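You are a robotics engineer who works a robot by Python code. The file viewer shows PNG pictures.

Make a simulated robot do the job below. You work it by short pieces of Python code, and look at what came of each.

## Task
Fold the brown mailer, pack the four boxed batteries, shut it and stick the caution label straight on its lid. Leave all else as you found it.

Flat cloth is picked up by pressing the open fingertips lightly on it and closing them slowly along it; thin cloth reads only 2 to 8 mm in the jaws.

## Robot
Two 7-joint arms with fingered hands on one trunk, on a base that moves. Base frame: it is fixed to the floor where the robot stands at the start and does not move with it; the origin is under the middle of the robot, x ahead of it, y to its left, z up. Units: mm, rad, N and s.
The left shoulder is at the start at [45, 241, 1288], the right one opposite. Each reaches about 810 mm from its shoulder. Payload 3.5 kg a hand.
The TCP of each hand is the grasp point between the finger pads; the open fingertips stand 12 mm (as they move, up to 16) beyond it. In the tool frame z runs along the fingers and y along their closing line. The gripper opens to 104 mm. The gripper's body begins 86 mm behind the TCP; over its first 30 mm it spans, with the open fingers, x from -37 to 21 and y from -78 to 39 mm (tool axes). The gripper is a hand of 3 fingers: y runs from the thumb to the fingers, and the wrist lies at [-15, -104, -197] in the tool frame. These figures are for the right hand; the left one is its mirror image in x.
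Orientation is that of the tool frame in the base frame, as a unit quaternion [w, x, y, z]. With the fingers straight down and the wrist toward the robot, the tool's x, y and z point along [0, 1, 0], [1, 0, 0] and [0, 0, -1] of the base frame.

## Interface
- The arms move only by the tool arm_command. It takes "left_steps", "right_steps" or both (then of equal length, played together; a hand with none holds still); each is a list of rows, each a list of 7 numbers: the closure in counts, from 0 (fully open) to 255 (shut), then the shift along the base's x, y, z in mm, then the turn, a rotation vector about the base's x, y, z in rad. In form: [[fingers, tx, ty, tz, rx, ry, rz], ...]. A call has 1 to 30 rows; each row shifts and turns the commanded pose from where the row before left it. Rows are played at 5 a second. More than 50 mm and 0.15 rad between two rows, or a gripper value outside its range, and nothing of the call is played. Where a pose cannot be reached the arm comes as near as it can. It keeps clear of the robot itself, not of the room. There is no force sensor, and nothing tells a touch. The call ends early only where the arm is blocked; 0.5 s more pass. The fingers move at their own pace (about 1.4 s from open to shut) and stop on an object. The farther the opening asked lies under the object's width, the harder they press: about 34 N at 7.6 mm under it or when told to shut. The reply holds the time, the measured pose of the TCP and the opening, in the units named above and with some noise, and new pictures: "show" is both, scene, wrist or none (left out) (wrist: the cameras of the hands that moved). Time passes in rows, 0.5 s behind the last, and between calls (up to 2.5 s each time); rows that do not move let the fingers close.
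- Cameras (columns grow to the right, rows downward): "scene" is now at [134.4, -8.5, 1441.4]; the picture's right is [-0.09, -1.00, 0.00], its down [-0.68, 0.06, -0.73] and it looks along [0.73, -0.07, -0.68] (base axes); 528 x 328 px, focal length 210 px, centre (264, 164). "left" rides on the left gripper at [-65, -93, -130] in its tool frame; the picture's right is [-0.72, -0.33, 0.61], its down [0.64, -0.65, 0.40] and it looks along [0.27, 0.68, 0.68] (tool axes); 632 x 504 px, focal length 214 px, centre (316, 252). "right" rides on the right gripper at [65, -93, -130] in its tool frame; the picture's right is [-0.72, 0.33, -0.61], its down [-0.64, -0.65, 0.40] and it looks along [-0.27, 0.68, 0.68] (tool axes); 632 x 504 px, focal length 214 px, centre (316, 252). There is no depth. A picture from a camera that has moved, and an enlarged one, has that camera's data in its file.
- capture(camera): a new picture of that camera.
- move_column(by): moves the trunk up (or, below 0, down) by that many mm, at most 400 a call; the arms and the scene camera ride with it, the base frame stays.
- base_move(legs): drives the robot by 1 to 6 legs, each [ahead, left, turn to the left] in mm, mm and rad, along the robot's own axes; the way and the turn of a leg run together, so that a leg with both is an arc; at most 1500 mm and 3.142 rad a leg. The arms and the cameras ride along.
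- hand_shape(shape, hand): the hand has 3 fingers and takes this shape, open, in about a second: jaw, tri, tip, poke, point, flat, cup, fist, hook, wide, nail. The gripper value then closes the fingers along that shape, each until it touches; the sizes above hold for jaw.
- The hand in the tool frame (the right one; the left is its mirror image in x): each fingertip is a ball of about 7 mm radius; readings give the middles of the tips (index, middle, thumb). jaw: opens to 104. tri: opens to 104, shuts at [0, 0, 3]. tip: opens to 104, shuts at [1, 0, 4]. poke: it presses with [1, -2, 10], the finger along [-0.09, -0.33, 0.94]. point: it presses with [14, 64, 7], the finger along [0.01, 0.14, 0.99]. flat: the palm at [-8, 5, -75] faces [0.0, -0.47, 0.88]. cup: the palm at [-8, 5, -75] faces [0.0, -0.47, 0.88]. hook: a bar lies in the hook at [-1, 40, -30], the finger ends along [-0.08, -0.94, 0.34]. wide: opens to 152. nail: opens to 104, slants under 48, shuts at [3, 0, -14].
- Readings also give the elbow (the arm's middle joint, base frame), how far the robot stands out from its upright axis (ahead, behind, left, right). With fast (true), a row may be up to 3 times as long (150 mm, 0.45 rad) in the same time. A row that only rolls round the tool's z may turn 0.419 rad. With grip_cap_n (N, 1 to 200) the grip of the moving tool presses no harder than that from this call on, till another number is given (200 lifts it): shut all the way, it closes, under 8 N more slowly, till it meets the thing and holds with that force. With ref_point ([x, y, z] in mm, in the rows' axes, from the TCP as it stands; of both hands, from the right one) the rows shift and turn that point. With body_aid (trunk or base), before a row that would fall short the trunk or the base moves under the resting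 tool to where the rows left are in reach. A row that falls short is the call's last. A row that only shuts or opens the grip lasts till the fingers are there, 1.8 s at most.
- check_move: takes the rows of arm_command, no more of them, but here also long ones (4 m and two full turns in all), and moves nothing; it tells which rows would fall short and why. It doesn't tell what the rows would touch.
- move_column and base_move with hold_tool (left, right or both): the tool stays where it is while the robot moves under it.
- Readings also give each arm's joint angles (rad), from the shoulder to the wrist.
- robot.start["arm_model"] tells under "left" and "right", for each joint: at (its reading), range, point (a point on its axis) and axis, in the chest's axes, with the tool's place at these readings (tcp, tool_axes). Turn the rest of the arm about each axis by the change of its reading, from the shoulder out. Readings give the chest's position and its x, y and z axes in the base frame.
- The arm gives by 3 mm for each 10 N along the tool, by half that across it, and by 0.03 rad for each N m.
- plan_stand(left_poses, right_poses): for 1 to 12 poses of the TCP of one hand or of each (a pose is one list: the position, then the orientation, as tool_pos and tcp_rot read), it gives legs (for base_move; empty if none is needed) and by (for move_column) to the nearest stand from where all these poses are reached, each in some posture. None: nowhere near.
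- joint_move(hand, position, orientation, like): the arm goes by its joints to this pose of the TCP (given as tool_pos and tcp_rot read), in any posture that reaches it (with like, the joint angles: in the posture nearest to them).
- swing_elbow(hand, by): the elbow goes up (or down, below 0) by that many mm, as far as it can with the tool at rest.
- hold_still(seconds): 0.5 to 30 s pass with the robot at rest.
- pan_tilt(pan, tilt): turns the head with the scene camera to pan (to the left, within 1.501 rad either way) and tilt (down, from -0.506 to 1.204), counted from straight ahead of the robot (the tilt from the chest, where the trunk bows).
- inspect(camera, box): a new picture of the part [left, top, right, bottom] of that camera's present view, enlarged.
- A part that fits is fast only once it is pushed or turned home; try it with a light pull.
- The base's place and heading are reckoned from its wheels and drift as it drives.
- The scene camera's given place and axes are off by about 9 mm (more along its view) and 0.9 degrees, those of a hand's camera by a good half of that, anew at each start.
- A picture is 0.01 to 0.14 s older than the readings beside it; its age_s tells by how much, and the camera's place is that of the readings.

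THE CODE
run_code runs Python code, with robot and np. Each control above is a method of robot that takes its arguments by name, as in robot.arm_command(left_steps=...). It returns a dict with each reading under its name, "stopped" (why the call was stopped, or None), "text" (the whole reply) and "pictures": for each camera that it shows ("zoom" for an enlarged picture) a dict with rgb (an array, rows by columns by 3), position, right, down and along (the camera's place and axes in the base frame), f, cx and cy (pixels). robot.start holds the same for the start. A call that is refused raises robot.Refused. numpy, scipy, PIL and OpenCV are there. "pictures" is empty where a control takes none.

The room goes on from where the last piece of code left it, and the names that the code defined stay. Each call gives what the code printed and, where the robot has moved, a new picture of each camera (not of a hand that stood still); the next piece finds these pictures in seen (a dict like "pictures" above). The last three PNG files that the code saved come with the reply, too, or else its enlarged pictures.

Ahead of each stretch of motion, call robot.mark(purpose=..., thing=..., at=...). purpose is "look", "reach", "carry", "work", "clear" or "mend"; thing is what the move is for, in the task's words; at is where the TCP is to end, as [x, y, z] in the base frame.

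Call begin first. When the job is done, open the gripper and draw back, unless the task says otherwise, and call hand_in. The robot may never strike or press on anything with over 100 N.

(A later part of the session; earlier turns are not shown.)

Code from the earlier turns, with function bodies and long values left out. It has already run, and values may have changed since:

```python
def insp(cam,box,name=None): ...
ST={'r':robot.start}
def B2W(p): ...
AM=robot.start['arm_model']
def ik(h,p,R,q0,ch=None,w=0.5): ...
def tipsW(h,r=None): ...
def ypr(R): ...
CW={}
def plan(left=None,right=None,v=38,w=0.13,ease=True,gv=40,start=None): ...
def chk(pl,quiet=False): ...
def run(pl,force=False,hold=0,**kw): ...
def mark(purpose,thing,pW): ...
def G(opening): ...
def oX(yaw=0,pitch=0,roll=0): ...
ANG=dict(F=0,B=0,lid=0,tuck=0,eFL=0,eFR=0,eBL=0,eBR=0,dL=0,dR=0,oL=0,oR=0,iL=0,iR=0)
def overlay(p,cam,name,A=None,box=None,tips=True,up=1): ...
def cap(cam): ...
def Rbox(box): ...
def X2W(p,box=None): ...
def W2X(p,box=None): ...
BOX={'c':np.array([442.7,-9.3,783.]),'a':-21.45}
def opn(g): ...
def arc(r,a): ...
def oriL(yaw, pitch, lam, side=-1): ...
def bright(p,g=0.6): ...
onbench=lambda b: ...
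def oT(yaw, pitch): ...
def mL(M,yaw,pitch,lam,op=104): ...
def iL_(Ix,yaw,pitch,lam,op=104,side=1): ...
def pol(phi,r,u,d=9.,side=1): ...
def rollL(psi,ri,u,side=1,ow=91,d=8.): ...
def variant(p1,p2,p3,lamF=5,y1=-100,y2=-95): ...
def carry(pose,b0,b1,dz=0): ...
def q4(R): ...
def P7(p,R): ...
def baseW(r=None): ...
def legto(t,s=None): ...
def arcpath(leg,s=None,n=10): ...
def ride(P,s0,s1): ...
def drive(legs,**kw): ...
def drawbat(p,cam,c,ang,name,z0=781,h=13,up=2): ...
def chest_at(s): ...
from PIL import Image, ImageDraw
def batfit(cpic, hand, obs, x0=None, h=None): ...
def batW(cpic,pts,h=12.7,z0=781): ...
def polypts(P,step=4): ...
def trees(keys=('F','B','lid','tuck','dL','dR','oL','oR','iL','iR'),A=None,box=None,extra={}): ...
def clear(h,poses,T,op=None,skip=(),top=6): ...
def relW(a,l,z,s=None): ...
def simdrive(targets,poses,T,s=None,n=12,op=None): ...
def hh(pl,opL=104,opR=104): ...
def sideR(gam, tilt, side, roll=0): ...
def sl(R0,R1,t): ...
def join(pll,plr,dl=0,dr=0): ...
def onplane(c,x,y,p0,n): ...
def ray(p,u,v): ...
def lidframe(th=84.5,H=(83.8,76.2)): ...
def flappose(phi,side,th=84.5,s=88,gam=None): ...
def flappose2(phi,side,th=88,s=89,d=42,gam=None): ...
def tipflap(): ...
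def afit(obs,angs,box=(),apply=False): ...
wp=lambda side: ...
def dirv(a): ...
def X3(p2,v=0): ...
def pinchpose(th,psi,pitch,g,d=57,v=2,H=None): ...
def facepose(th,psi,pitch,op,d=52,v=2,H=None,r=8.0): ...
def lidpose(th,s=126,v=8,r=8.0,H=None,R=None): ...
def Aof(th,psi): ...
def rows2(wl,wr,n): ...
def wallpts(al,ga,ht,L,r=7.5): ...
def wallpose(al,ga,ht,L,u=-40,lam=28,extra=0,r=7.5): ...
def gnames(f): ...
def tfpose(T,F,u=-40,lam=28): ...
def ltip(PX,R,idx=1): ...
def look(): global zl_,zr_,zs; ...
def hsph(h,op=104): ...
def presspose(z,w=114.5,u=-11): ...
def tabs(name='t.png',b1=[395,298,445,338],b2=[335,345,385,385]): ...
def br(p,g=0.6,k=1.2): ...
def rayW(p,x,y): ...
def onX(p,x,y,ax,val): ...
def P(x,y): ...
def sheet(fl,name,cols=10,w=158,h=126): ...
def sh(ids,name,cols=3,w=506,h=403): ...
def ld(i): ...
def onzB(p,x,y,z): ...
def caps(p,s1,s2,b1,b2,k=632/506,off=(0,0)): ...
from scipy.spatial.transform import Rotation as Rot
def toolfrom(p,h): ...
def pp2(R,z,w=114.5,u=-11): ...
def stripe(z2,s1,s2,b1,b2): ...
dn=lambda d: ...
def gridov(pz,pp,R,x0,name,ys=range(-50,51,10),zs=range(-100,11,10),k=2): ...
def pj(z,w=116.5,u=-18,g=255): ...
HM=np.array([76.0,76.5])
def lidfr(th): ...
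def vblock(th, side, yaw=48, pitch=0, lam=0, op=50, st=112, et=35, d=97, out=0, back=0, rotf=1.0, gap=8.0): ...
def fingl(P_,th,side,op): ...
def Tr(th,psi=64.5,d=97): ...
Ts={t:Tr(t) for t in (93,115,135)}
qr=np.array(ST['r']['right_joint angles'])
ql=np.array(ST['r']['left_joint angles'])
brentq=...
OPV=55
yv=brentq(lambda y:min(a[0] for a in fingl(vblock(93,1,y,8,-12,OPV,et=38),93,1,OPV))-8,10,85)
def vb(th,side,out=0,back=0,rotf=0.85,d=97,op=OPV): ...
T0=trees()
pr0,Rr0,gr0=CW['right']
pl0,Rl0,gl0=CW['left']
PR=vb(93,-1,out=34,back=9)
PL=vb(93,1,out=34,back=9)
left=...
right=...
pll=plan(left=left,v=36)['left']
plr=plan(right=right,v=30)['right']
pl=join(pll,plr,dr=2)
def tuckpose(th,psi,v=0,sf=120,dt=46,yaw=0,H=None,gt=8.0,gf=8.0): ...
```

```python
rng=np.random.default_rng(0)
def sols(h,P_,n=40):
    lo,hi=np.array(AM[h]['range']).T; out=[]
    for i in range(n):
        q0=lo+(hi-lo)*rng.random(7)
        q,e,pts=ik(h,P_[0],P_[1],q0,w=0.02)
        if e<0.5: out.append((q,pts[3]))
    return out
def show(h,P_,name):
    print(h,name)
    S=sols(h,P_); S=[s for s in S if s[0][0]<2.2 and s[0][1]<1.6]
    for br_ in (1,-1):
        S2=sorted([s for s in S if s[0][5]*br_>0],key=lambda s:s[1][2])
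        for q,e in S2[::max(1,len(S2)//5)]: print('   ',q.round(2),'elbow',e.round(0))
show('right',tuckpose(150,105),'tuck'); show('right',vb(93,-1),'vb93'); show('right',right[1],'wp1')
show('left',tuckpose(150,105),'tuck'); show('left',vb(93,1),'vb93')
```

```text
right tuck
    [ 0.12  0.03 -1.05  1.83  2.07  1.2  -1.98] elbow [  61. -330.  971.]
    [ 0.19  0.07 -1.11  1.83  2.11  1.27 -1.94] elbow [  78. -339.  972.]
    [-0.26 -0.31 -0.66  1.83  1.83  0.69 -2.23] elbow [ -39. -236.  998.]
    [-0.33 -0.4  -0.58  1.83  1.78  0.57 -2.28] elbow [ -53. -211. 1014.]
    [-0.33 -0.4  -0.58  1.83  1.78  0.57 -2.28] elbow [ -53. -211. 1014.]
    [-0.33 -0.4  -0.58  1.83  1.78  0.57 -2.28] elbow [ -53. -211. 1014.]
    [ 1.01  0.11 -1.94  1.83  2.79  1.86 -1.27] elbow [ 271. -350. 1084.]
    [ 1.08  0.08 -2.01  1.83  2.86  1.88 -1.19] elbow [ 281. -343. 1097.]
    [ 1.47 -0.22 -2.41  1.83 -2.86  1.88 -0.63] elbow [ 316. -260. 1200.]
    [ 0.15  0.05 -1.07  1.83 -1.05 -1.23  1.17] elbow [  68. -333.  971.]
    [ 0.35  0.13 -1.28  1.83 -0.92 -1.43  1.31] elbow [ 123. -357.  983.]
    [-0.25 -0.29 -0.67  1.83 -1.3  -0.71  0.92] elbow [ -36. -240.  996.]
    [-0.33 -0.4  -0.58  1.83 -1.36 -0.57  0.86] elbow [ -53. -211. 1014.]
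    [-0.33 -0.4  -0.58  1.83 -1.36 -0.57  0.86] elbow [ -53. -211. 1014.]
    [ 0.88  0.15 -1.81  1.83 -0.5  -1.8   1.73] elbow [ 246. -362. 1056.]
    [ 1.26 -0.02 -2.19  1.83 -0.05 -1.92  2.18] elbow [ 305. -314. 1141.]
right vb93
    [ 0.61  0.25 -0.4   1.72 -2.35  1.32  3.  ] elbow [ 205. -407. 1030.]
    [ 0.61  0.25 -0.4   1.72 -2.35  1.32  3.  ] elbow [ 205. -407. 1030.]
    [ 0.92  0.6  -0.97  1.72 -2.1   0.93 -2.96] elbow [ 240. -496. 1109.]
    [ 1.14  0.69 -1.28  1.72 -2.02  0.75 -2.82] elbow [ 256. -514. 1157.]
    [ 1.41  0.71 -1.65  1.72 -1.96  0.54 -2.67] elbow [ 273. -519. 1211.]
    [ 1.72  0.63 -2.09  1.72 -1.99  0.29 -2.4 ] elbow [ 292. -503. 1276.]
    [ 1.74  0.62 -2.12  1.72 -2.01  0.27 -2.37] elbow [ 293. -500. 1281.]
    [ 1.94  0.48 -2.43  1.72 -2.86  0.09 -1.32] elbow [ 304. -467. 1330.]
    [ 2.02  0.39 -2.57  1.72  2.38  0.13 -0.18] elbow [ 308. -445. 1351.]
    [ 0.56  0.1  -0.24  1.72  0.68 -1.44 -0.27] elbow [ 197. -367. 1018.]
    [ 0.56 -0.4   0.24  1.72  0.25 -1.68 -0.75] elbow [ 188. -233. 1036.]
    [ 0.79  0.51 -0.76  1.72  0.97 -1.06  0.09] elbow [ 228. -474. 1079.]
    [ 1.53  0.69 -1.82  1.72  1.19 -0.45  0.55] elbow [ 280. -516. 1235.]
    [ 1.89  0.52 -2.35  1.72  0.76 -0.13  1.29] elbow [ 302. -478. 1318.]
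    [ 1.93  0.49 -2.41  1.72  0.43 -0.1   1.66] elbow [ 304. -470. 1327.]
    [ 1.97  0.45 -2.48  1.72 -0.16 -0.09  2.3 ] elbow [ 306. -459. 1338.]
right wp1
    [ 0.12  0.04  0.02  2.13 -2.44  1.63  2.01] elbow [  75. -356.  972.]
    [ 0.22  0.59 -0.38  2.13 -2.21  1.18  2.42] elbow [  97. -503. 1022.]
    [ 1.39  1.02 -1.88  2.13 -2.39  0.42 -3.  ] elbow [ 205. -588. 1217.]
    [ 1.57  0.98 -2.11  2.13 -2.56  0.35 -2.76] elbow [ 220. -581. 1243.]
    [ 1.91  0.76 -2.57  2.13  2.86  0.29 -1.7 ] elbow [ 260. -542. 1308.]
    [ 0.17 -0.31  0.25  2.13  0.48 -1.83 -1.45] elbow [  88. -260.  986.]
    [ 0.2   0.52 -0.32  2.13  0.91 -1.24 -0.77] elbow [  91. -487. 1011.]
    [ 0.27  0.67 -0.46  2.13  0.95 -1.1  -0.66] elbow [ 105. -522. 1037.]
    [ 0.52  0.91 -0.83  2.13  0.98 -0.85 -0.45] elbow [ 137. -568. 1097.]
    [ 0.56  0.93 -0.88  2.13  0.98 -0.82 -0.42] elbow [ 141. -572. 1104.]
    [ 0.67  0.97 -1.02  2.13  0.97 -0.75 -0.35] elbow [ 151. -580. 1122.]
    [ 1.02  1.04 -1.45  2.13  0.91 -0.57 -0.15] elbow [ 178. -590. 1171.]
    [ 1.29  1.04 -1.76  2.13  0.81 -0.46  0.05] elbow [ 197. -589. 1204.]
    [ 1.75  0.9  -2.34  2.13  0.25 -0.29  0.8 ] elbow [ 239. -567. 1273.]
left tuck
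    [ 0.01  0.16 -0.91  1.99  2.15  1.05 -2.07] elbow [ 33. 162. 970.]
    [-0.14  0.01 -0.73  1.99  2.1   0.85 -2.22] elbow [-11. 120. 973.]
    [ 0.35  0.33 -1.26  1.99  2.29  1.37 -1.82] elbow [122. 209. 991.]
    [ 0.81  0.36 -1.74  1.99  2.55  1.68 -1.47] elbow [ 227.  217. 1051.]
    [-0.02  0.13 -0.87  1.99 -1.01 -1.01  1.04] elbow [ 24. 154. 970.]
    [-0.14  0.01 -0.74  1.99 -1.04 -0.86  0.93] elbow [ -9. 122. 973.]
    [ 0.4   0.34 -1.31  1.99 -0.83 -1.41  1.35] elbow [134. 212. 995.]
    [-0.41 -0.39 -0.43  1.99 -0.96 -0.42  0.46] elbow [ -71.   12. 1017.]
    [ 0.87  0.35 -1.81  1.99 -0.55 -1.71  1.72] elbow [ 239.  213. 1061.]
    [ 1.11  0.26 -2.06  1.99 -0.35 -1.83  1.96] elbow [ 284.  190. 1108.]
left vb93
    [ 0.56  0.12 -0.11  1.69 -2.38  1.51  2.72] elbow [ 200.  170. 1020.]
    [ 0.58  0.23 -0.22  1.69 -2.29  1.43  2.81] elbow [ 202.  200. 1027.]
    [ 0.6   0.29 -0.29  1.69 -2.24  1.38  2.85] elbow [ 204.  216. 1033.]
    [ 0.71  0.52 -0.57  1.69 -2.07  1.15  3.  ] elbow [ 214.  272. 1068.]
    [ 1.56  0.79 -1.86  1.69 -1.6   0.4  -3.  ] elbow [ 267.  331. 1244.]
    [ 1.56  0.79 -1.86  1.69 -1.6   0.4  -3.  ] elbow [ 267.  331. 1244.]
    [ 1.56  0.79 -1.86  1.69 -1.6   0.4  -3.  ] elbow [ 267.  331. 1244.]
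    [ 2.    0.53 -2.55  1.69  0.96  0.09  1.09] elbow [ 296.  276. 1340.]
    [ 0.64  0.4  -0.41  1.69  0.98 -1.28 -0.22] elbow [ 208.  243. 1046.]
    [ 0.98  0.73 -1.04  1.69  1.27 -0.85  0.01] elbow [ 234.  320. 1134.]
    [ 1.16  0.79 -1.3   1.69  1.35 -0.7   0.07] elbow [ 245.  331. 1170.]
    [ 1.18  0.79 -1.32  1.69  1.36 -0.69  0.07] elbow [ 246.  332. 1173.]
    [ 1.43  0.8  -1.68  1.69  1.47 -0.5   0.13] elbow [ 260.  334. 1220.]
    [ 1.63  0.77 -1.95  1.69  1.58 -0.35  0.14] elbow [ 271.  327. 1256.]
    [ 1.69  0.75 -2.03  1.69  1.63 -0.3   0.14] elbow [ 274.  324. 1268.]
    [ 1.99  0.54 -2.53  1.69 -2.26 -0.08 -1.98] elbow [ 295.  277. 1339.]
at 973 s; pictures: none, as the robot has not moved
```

```python
def tuckp(th,psi,side,yaw,lam,wt=60,sf=120,dt=46,H=None,gt=8.0,gf=8.0):
    H=HM if H is None else H
    Pf=H+sf*dirv(th)+gf*dirv(th-90); Pt=H+149*dirv(th)+dt*dirv(th+psi)+gt*dirv(th+psi-90)
    e=Pf-Pt; L=np.linalg.norm(e); pitch=np.degrees(np.arctan2(e[1],e[0]))
    R=Rbox(BOX)*Rot.from_rotvec([0,-np.radians(pitch),0])*Rbox(BOX).inv()*oriL(-side*yaw,0,lam,side)
    # leading finger ball on the lid, thumb ball on the tuck
    n=Rbox(BOX).apply(X3(dirv(th-90))); T_=X2W(X3(Pt,side*wt)); F_=X2W(X3(Pf))
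    f=lambda op:min((T_+R.apply([-side*x,op+15,1.2])-F_)@n for x in (6,-11))
    op=brentq(f,-40,200)
    return T_-R.apply([0,-(op/2+8),2.5]),R,G(np.clip(op,0,104))
lim=lambda h,q:float(np.min(np.minimum(q-np.array(AM[h]['range'])[:,0],np.array(AM[h]['range'])[:,1]-q)))
st={'right':np.array([0.02,0.36,-0.45,2.08,-2.71,0.58,2.74]),'left':np.array([1.66,0.7,-2.57,2.07,2.25,0.93,-1.02])}
for h,s in (('right',-1),('left',1)):
  for yaw in (15,30,45):
    for lam in (0,-20,-40):
      q=st[h].copy(); o=[]
      for t,p in ((135,64),(135,85),(140,100),(148,106),(156,105),(163,100)):
        P_=tuckp(t,p,s,yaw,lam); q,e,pts=ik(h,*P_[:2],q); o.append(round(e))
      print(h,yaw,lam,o,q.round(2),pts[3].round(0),pts[5].round(0),'op',round(opn(P_[2])))
```

```text
right 15 0 [76, 75, 60, 32, 12, 0] [-0.47 -0.4  -0.29  1.86 -2.86 -0.01  2.18] [ -87. -219. 1023.] [ 179. -167.  954.] op 51
right 15 -20 [39, 27, 15, 0, 0, 0] [-0.34 -0.06 -0.33  1.94 -2.63  0.2   2.5 ] [ -64. -316.  986.] [ 202. -233.  953.] op 50
right 15 -40 [24, 0, 0, 0, 0, 0] [-0.26 -0.3   0.07  1.84 -1.9   0.83  1.87] [ -34. -256.  990.] [ 239. -289.  937.] op 51
right 30 0 [38, 44, 46, 22, 3, 0] [-0.43 -0.32 -0.32  1.91 -2.83  0.16  2.01] [ -80. -240. 1011.] [ 189. -180.  964.] op 61
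right 30 -20 [6, 0, 1, 0, 0, 0] [-0.22  0.08 -0.43  1.98 -2.83  0.39  2.67] [ -31. -356.  976.] [ 223. -240.  975.] op 59
right 30 -40 [0, 0, 0, 0, 0, 0] [-0.16 -0.32  0.08  1.88 -2.16  1.05  1.94] [  -7. -251.  986.] [ 270. -291.  968.] op 58
right 45 0 [1, 12, 32, 17, 0, 0] [-0.38 -0.31 -0.33  1.95 -2.79  0.37  1.8 ] [ -69. -244. 1005.] [ 204. -185.  978.] op 79
right 45 -20 [0, 0, 0, 0, 0, 0] [-0.12  0.1  -0.46  2.   -2.77  0.62  2.5 ] [  -1. -361.  971.] [ 248. -235. 1000.] op 78
right 45 -40 [0, 0, 0, 0, 0, 0] [-0.04 -0.09 -0.15  1.89 -2.29  1.06  2.16] [  26. -312.  971.] [ 302. -277. 1000.] op 76
left 15 0 [91, 68, 0, 0, 0, 0] [ 0.1   0.51 -1.06  1.96  1.97  0.92 -1.8 ] [ 54. 263. 997.] [184.  19. 954.] op 51
left 15 -20 [39, 24, 0, 0, 0, 0] [ 1.33  0.44 -2.57  1.98  2.34  1.52 -0.74] [ 294.  251. 1162.] [210.  84. 953.] op 50
left 15 -40 [0, 0, 0, 0, 0, 0] [ 1.19  0.73 -2.31  1.84  1.85  1.02 -0.38] [ 242.  321. 1148.] [250. 138. 937.] op 51
left 30 0 [66, 53, 20, 0, 0, 0] [ 0.28  0.61 -1.23  2.    2.13  0.9  -1.98] [  96.  288. 1016.] [195.  32. 964.] op 61
left 30 -20 [14, 10, 0, 0, 0, 0] [ 1.43  0.47 -2.57  2.01  2.34  1.29 -0.92] [ 299.  260. 1187.] [232.  90. 975.] op 59
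left 30 -40 [0, 0, 0, 0, 0, 0] [ 1.06  0.85 -1.96  1.87  1.78  0.53 -0.58] [ 211.  347. 1141.] [281. 139. 968.] op 58
left 45 0 [38, 38, 19, 0, 0, 0] [ 1.41  0.26 -2.57  2.03  2.59  1.54 -1.37] [ 317.  199. 1179.] [209.  36. 978.] op 79
left 45 -20 [0, 0, 0, 0, 0, 0] [ 1.53  0.45 -2.57  2.03  2.4   1.07 -1.09] [ 309.  255. 1215.] [ 256.   83. 1000.] op 78
left 45 -40 [0, 0, 0, 0, 0, 0] [ 1.06  0.84 -1.81  1.88  2.13  0.2  -1.04] [ 217.  343. 1144.] [ 313.  123. 1000.] op 76
at 973 s; pictures: none, as the robot has not moved
```

```python
for h,s in (('right',-1),('left',1)):
  for yaw,lam in ((35,-35),(40,-45)):
    seq=pl[h][::2]+[vb(t,s) for t in (93,105,120,135)]+[(vb(135,s)[0]+[-40,0,45],vb(135,s)[1],G(70))]+[tuckp(t,p,s,yaw,lam) for t,p in ((135,64),(140,100),(156,105),(163,100))]
    print(h,yaw,lam); chk({h:seq})
mark('reach','dust flaps and lid of the mailer',PR[0])
r=run(pl,grip_cap_n=200)
ps=cap('scene'); pl_=cap('left'); pr_=cap('right')
zs=insp('scene',[185,115,325,225]); overlay(bright(zs,0.7),'scene','zs.png',up=2)
overlay(bright(pl_,0.7),'left','l.png',up=2); overlay(bright(pr_,0.6),'right','r.png',up=2)
```

```text
right 35 -35
check: right hand would fall short: row 14, 15 (row 14: the arm would meet the robot's body; short by 14.0 mm and 0.244 rad; another posture of the arm reaches the last pose; with body_aid the robot looks for a place from which the rows are in reach)
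right fingertips at the last pose, as now bent (base frame): [[576.0, -583.0, 891.0], [591.0, -592.0, 890.0], [565.0, -610.0, 871.0]]
right 40 -45
check: right hand would fall short: row 14 (row 14: the arm would meet the robot's body; short by 7.0 mm and 0.122 rad; another posture of the arm reaches the last pose; with body_aid the robot looks for a place from which the rows are in reach)
right fingertips at the last pose, as now bent (base frame): [[574.0, -578.0, 891.0], [589.0, -585.0, 888.0], [565.0, -607.0, 872.0]]
left 35 -35
check: every row is in reach
left fingertips at the last pose, as now bent (base frame): [[563.0, -535.0, 889.0], [573.0, -522.0, 888.0], [551.0, -520.0, 876.0]]
left 40 -45
check: every row is in reach
left fingertips at the last pose, as now bent (base frame): [[563.0, -540.0, 889.0], [575.0, -528.0, 886.0], [552.0, -523.0, 877.0]]
left p [518.5  39.7 979.9] ypr [-46.7  10.1 -10.2] err [ 0.5 -1.3  1.6] rot err [-0.1  0.  -0.4] open 53.5 tips [[-5.9, 33.9, 4.6], [12.2, 33.9, 4.4], [0.1, -34.5, 3.4]] q [ 1.83  0.74 -2.26  1.63  2.31 -0.22 -0.48] elbow [ 274.  322. 1292.]
right p [ 512.  -206.2  977.6] ypr [43.6  9.8 10.1] err [ 0.4 -0.2 -0.7] rot err [-0.1  0.1  0.3] open 54.3 tips [[5.5, 35.5, 4.1], [-10.7, 34.4, 3.8], [0.4, -35.5, 2.9]] q [ 0.66  0.4  -0.47  1.69 -2.2   1.24  3.01] elbow [ 210. -451. 1051.]
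at 978 s; pictures: scene, right, left, zs.png, l.png, r.png
```

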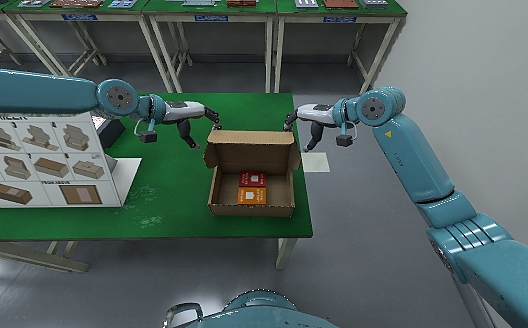

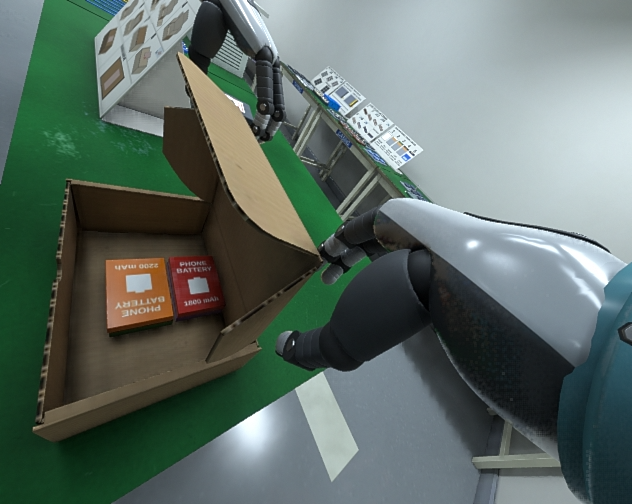

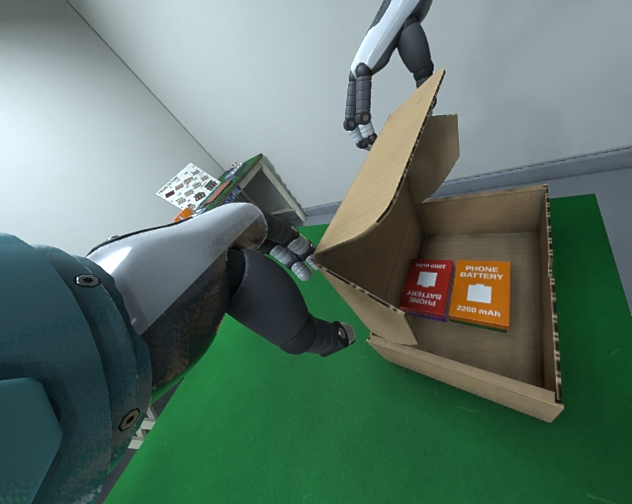

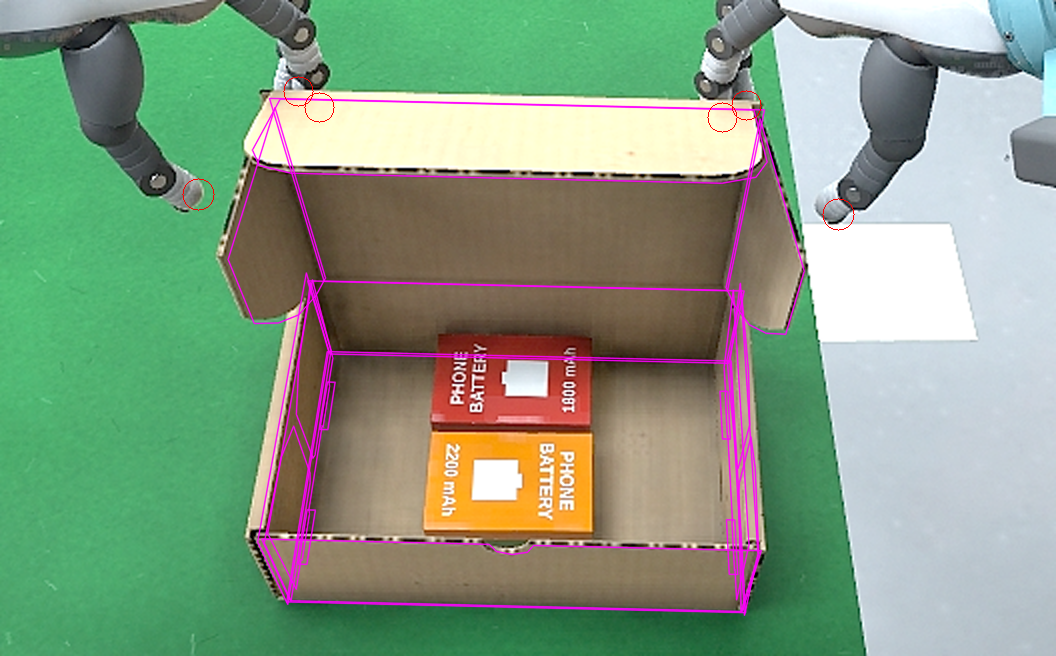

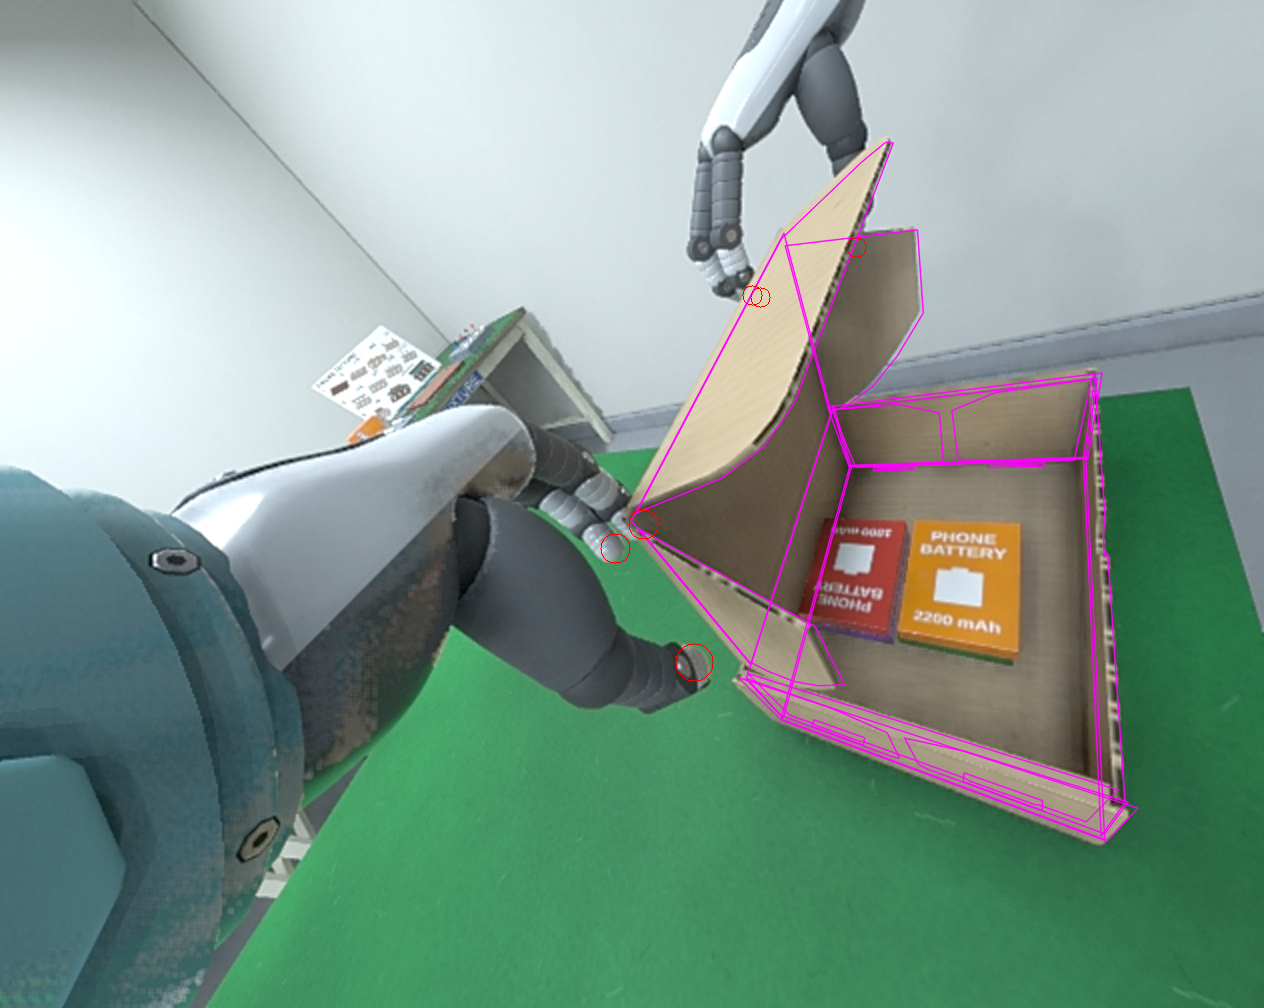

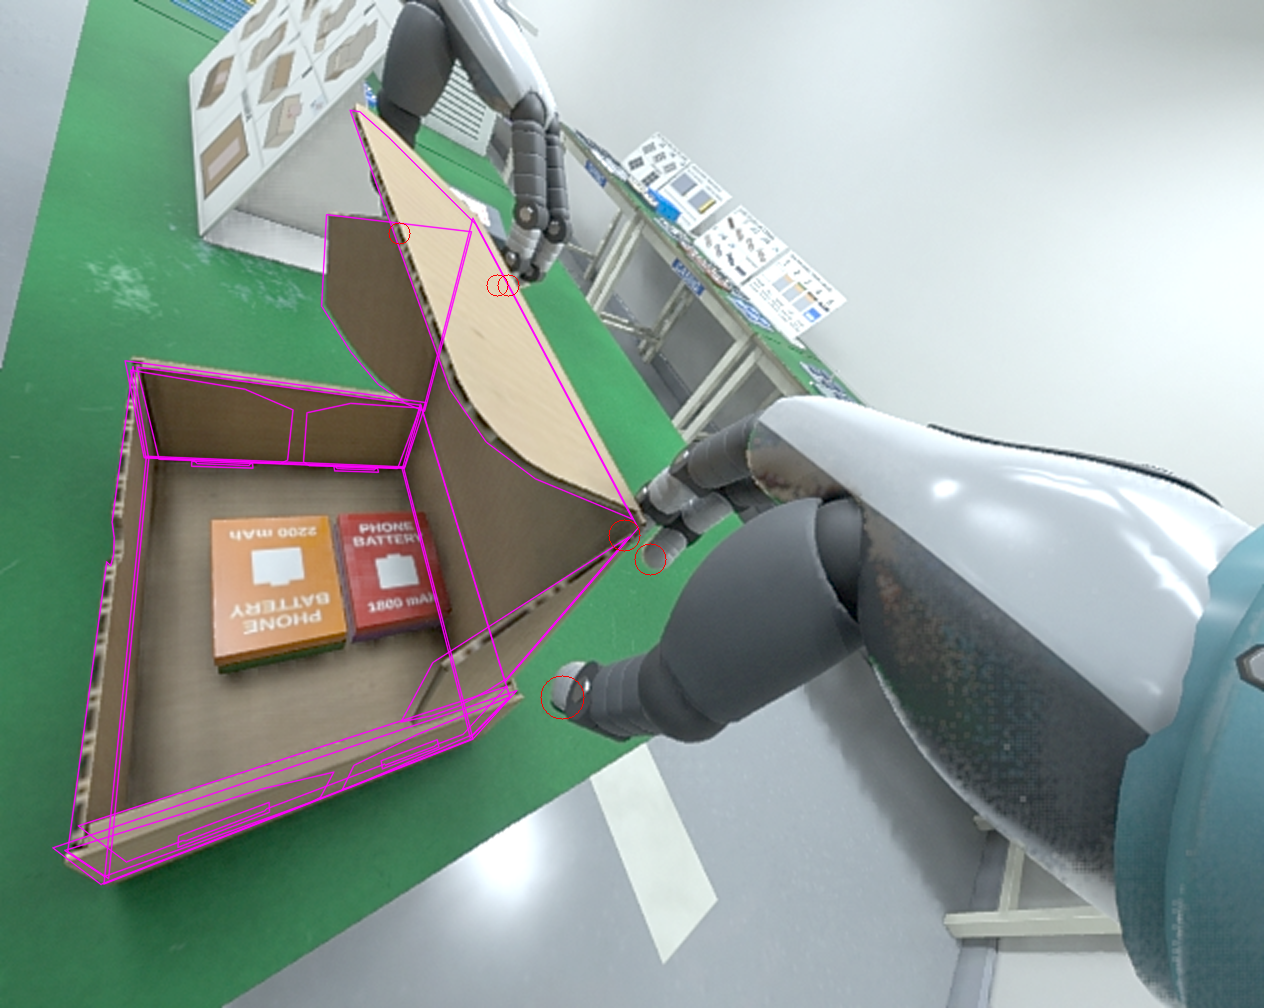

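```python
za=insp('left',[420,185,560,255]); zb=insp('right',[62,170,218,250])
zc=insp('left',[430,215,530,250]); zd=insp('right',[88,215,198,250])
Image.fromarray(np.vstack([np.hstack([br(za,0.5),br(zb,0.5)]),np.hstack([br(zc,0.45),br(zd,0.45)])])).save('t.png')
```

```text
at 978 s; pictures: t.png
```

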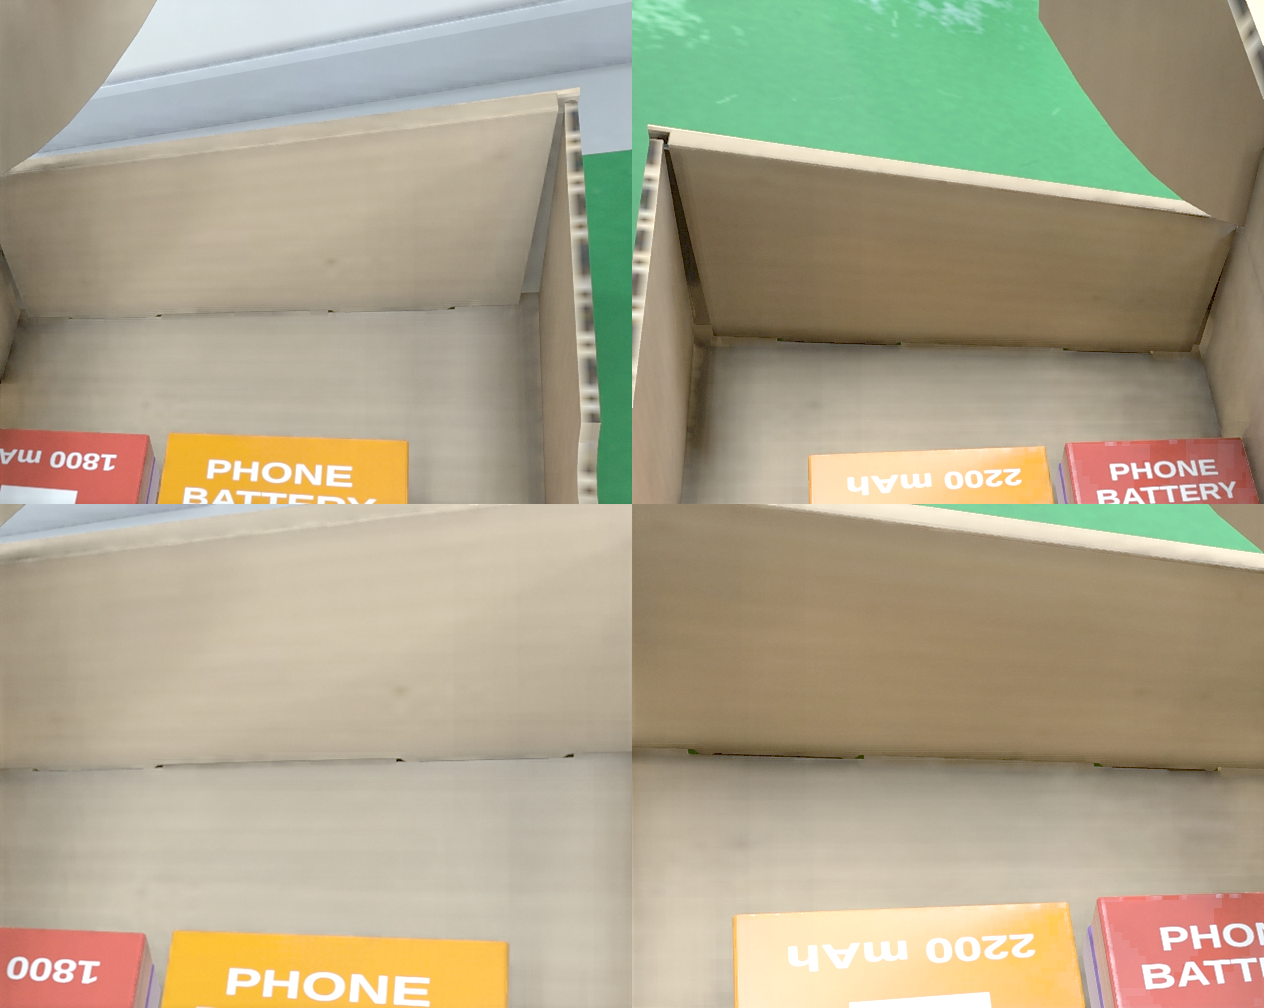

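```python
zc=insp('right',[92,218,132,248]); zd=insp('right',[158,220,198,250]); ze=insp('left',[488,217,528,247]); zf=insp('left',[430,219,470,249])
Image.fromarray(np.vstack([np.hstack([br(zc,0.45),br(zd,0.45)]),np.hstack([br(ze,0.45),br(zf,0.45)])])).save('t.png')
print(zc['f'],W2X(B2W(zc['position'])),W2X(B2W(ze['position'])))
```

```text
3388.8 [ -44.568 -173.721  316.4  ] [-48.269 171.369 317.4  ]
at 978 s; pictures: t.png
```

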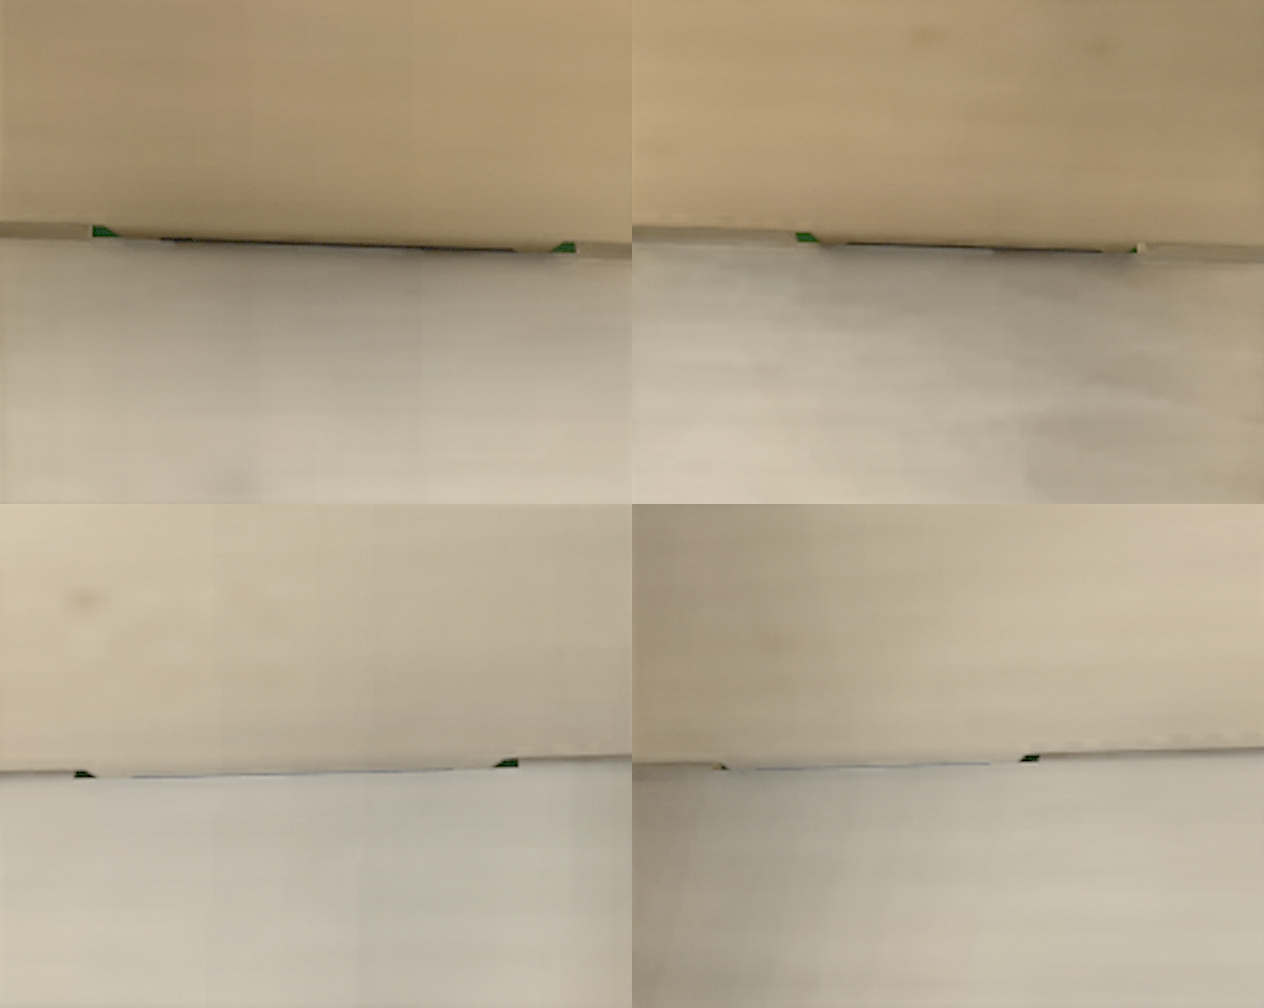

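```python
mark('work','lid of the mailer: fold the dust flaps in and bring the lid forward',vb(114,-1)[0])
seq=lambda s:[vb(93,s,out=14,back=6),vb(93,s,out=-1,back=1),vb(100,s,out=-2),vb(107,s,out=-2),vb(113,s,out=-2)]
pl=rows2(seq(1),seq(-1),[2,2,2,2,2])
r=run(pl)
print([W2X(t).round(1) for t in tipsW('left')], [W2X(t).round(1) for t in tipsW('right')])
ANG.update(Aof(113,64.5)); ANG['dL']=ANG['dR']=93
pl_=cap('left'); pr_=cap('right'); zs=insp('scene',[185,115,325,225]); overlay(bright(zs,0.7),'scene','zs.png',up=2)
overlay(bright(pl_,0.6),'left','l.png',up=2); overlay(bright(pr_,0.55),'right','r.png',up=2)
```

```text
left p [471.    6.8 964.5] ypr [-47.2  22.    2. ] err [1.4 0.6 1.4] rot err [-0.1  0.  -0. ] open 55.5 tips [[-5.4, 35.0, 5.3], [12.2, 33.9, 4.4], [-1.1, -34.7, 2.7]] q [ 1.94  0.66 -2.56  2.    2.51  0.47 -0.8 ] elbow [ 284.  306. 1316.]
right p [ 465.2 -168.2  963.6] ypr [44.1 21.8 -1.9] err [0.1 0.6 0.5] rot err [ 0.   0.2 -0.1] open 54.7 tips [[5.5, 35.5, 4.1], [-10.7, 34.4, 3.8], [1.4, -35.1, 2.3]] q [ 0.28  0.21 -0.33  2.01 -2.56  1.13  2.83] elbow [ 121. -396.  985.]
[array([ 40. ,  59.6, 189.5]), array([ 51.6,  72.8, 190.5]), array([ -2.2, 110.1, 166. ])] [array([ 38.6, -58.3, 189.8]), array([ 49.4, -70.4, 190.2]), array([  -4.2, -109. ,  165.4])]
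at 980 s; pictures: scene, right, left, zs.png, l.png, r.png
```

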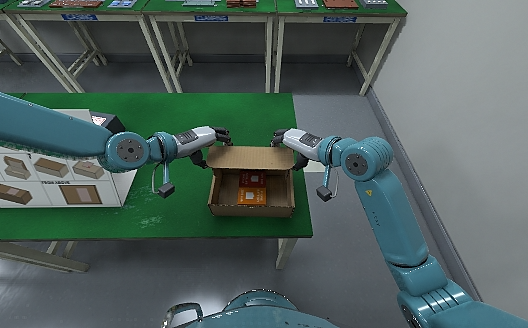

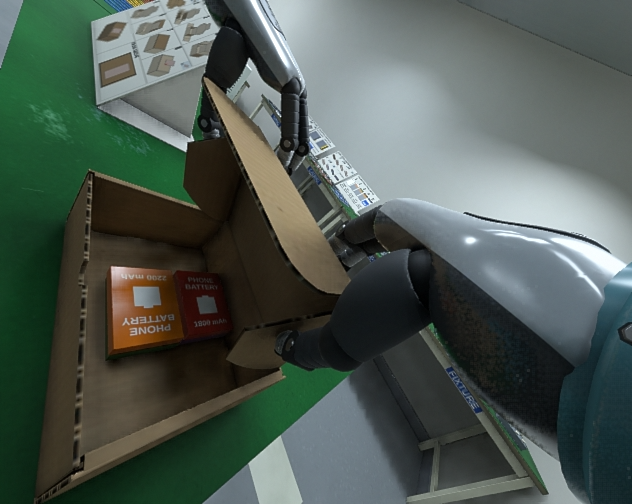

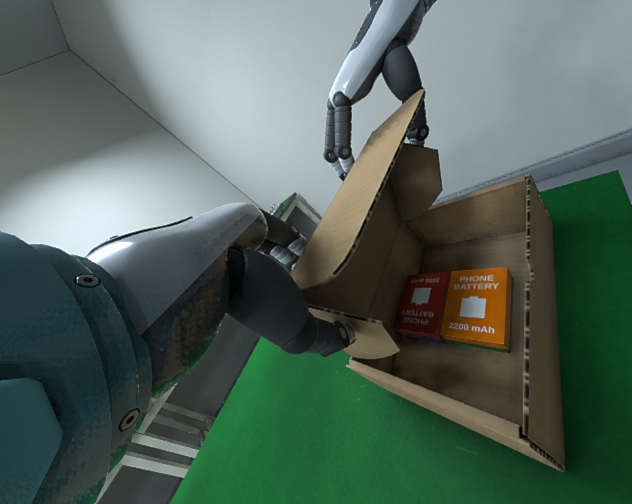

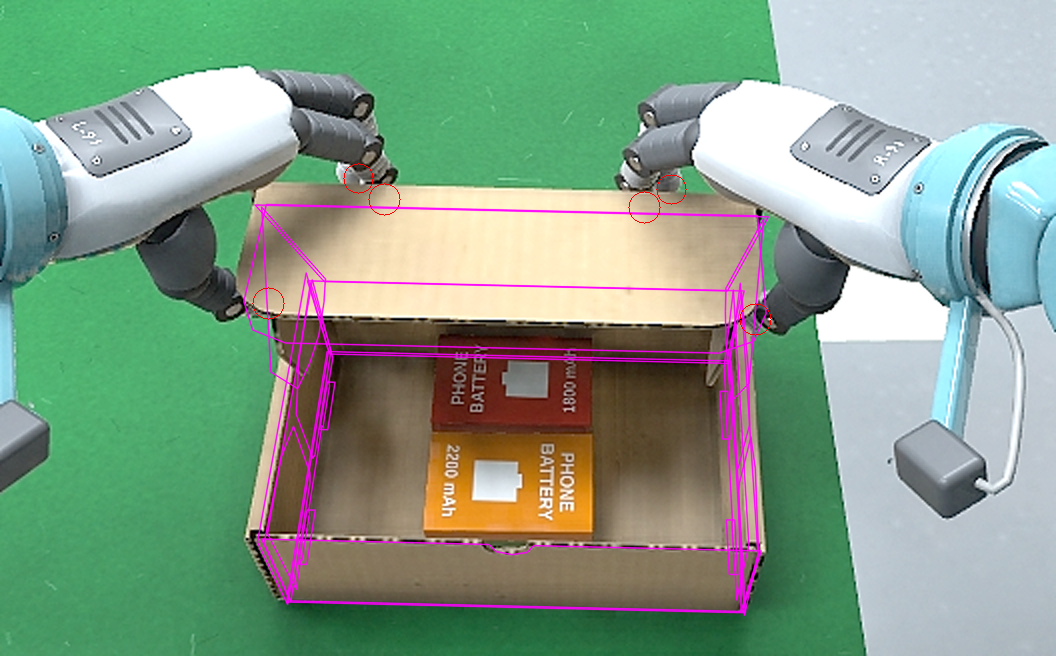

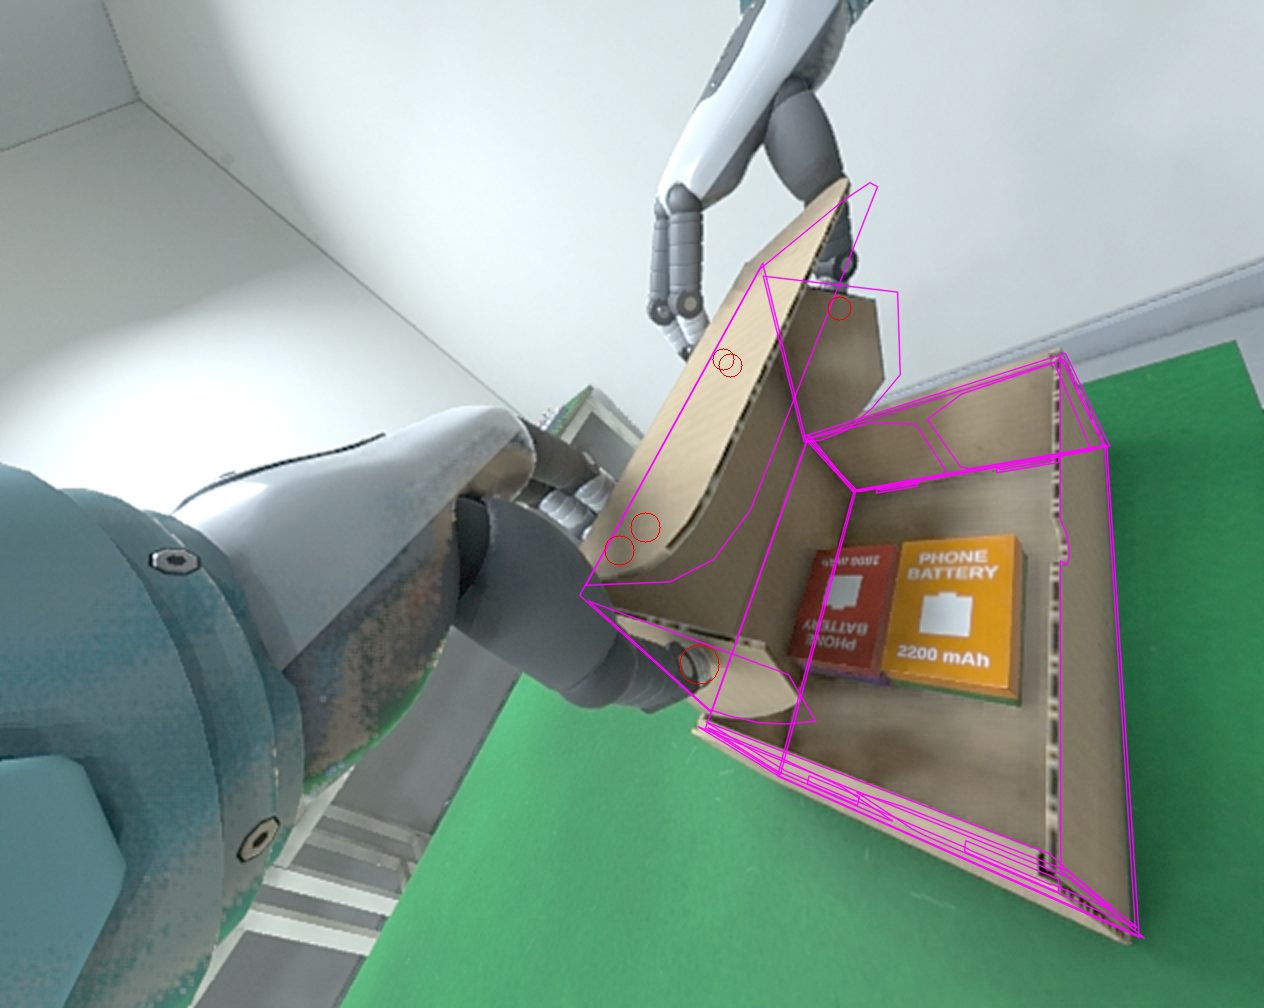

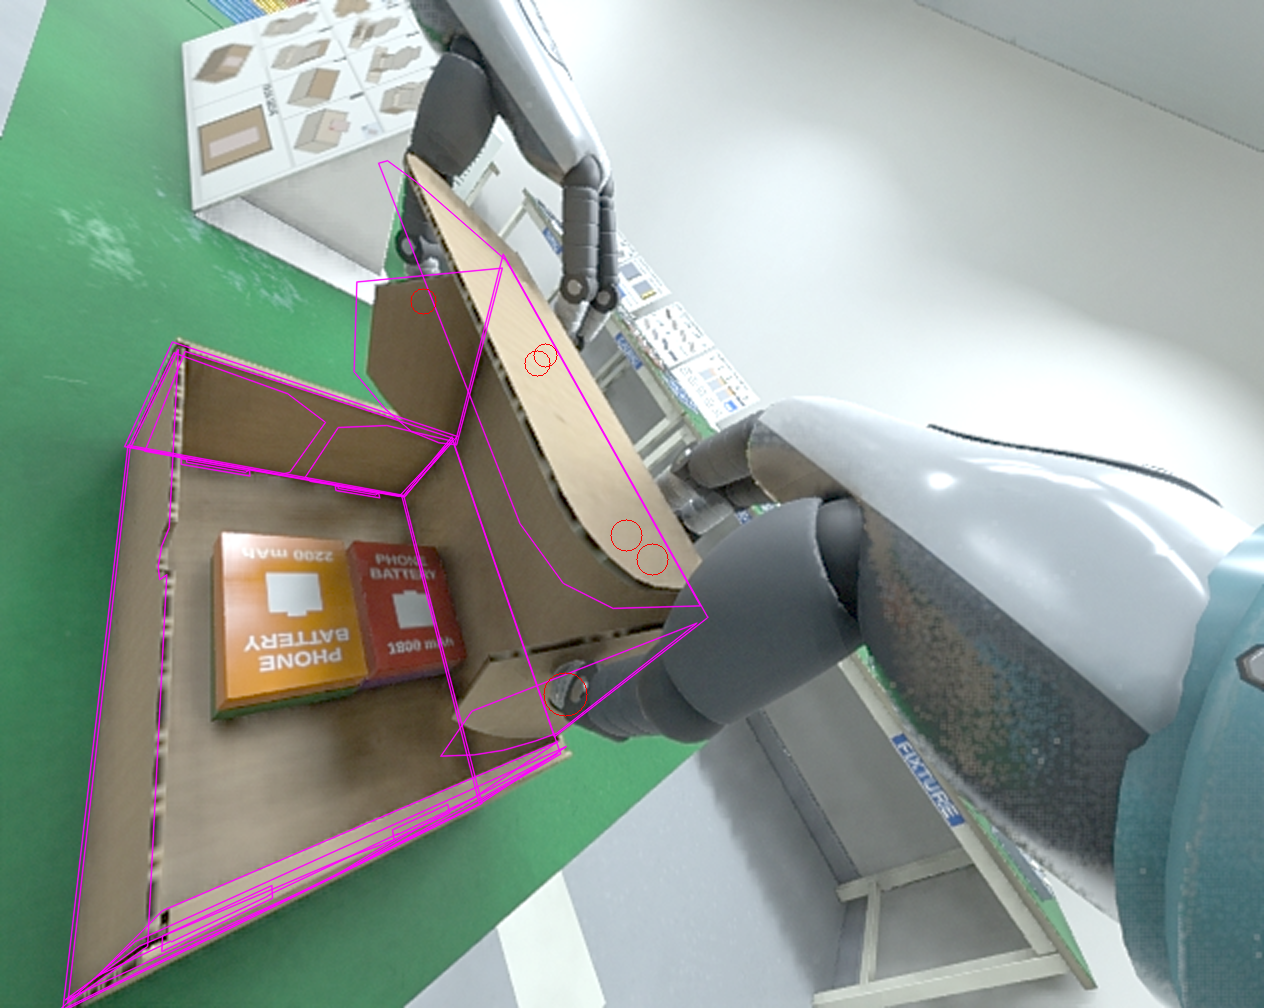

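```python
seq=lambda s:[vb(120,s,out=-1),vb(128,s,out=0),vb(136,s,out=1),vb(142,s,out=2)]
pl=rows2(seq(1),seq(-1),[1,1,1,2])
Tn=trees(A=Aof(140,62)); print(clear('left',pl['left'][-1:],{k:Tn[k] for k in ('oL','iL','F')},top=3))
mark('work','lid of the mailer: bring it down with the dust flaps inside',pl['right'][-1][0])
r=run(pl)
print([W2X(t).round(1) for t in tipsW('left')], [W2X(t).round(1) for t in tipsW('right')])
ANG.update(Aof(139,62)); ANG['dL']=ANG['dR']=98
pl_=cap('left'); pr_=cap('right'); zs=insp('scene',[185,125,325,235]); overlay(bright(zs,0.7),'scene','zs.png',up=2)
overlay(bright(pl_,0.6),'left','l.png',up=2); overlay(bright(pr_,0.55),'right','r.png',up=2)
```

```text
[(30.3, 0, ('tipT', 'iL')), (30.6, 0, ('tipT', 'oL')), (40.3, 0, ('t1', 'oL'))]
left p [429.9  10.  923.9] ypr [-43.9  39.9  19.1] err [ 1.4 -1.3  2.6] rot err [-0.1  0.2 -0.1] open 56.5 tips [[-5.5, 34.1, 4.2], [12.2, 33.9, 4.4], [0.1, -35.1, 4.5]] q [ 1.44  0.82 -2.37  2.04  2.11  0.91 -1.17] elbow [ 247.  343. 1202.]
right p [ 423.4 -171.1  921.6] ypr [ 40.8  39.5 -19.1] err [-0.4  0.6  0.3] rot err [-0.1  0.5 -0.1] open 54.2 tips [[5.9, 33.6, 4.3], [-10.7, 34.4, 3.8], [-0.2, -34.6, 3.4]] q [-0.11  0.24 -0.35  2.05 -2.53  0.48  2.34] elbow [   4. -409.  977.]
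[array([ -7.5,  62.4, 156.7]), array([  3.8,  74.9, 162.2]), array([-33.2, 112.8, 116.4])] [array([ -9.6, -63.2, 153.7]), array([  1. , -74.3, 160. ]), array([ -35.6, -113.5,  115.4])]
at 982 s; pictures: scene, right, left, zs.png, l.png, r.png
```

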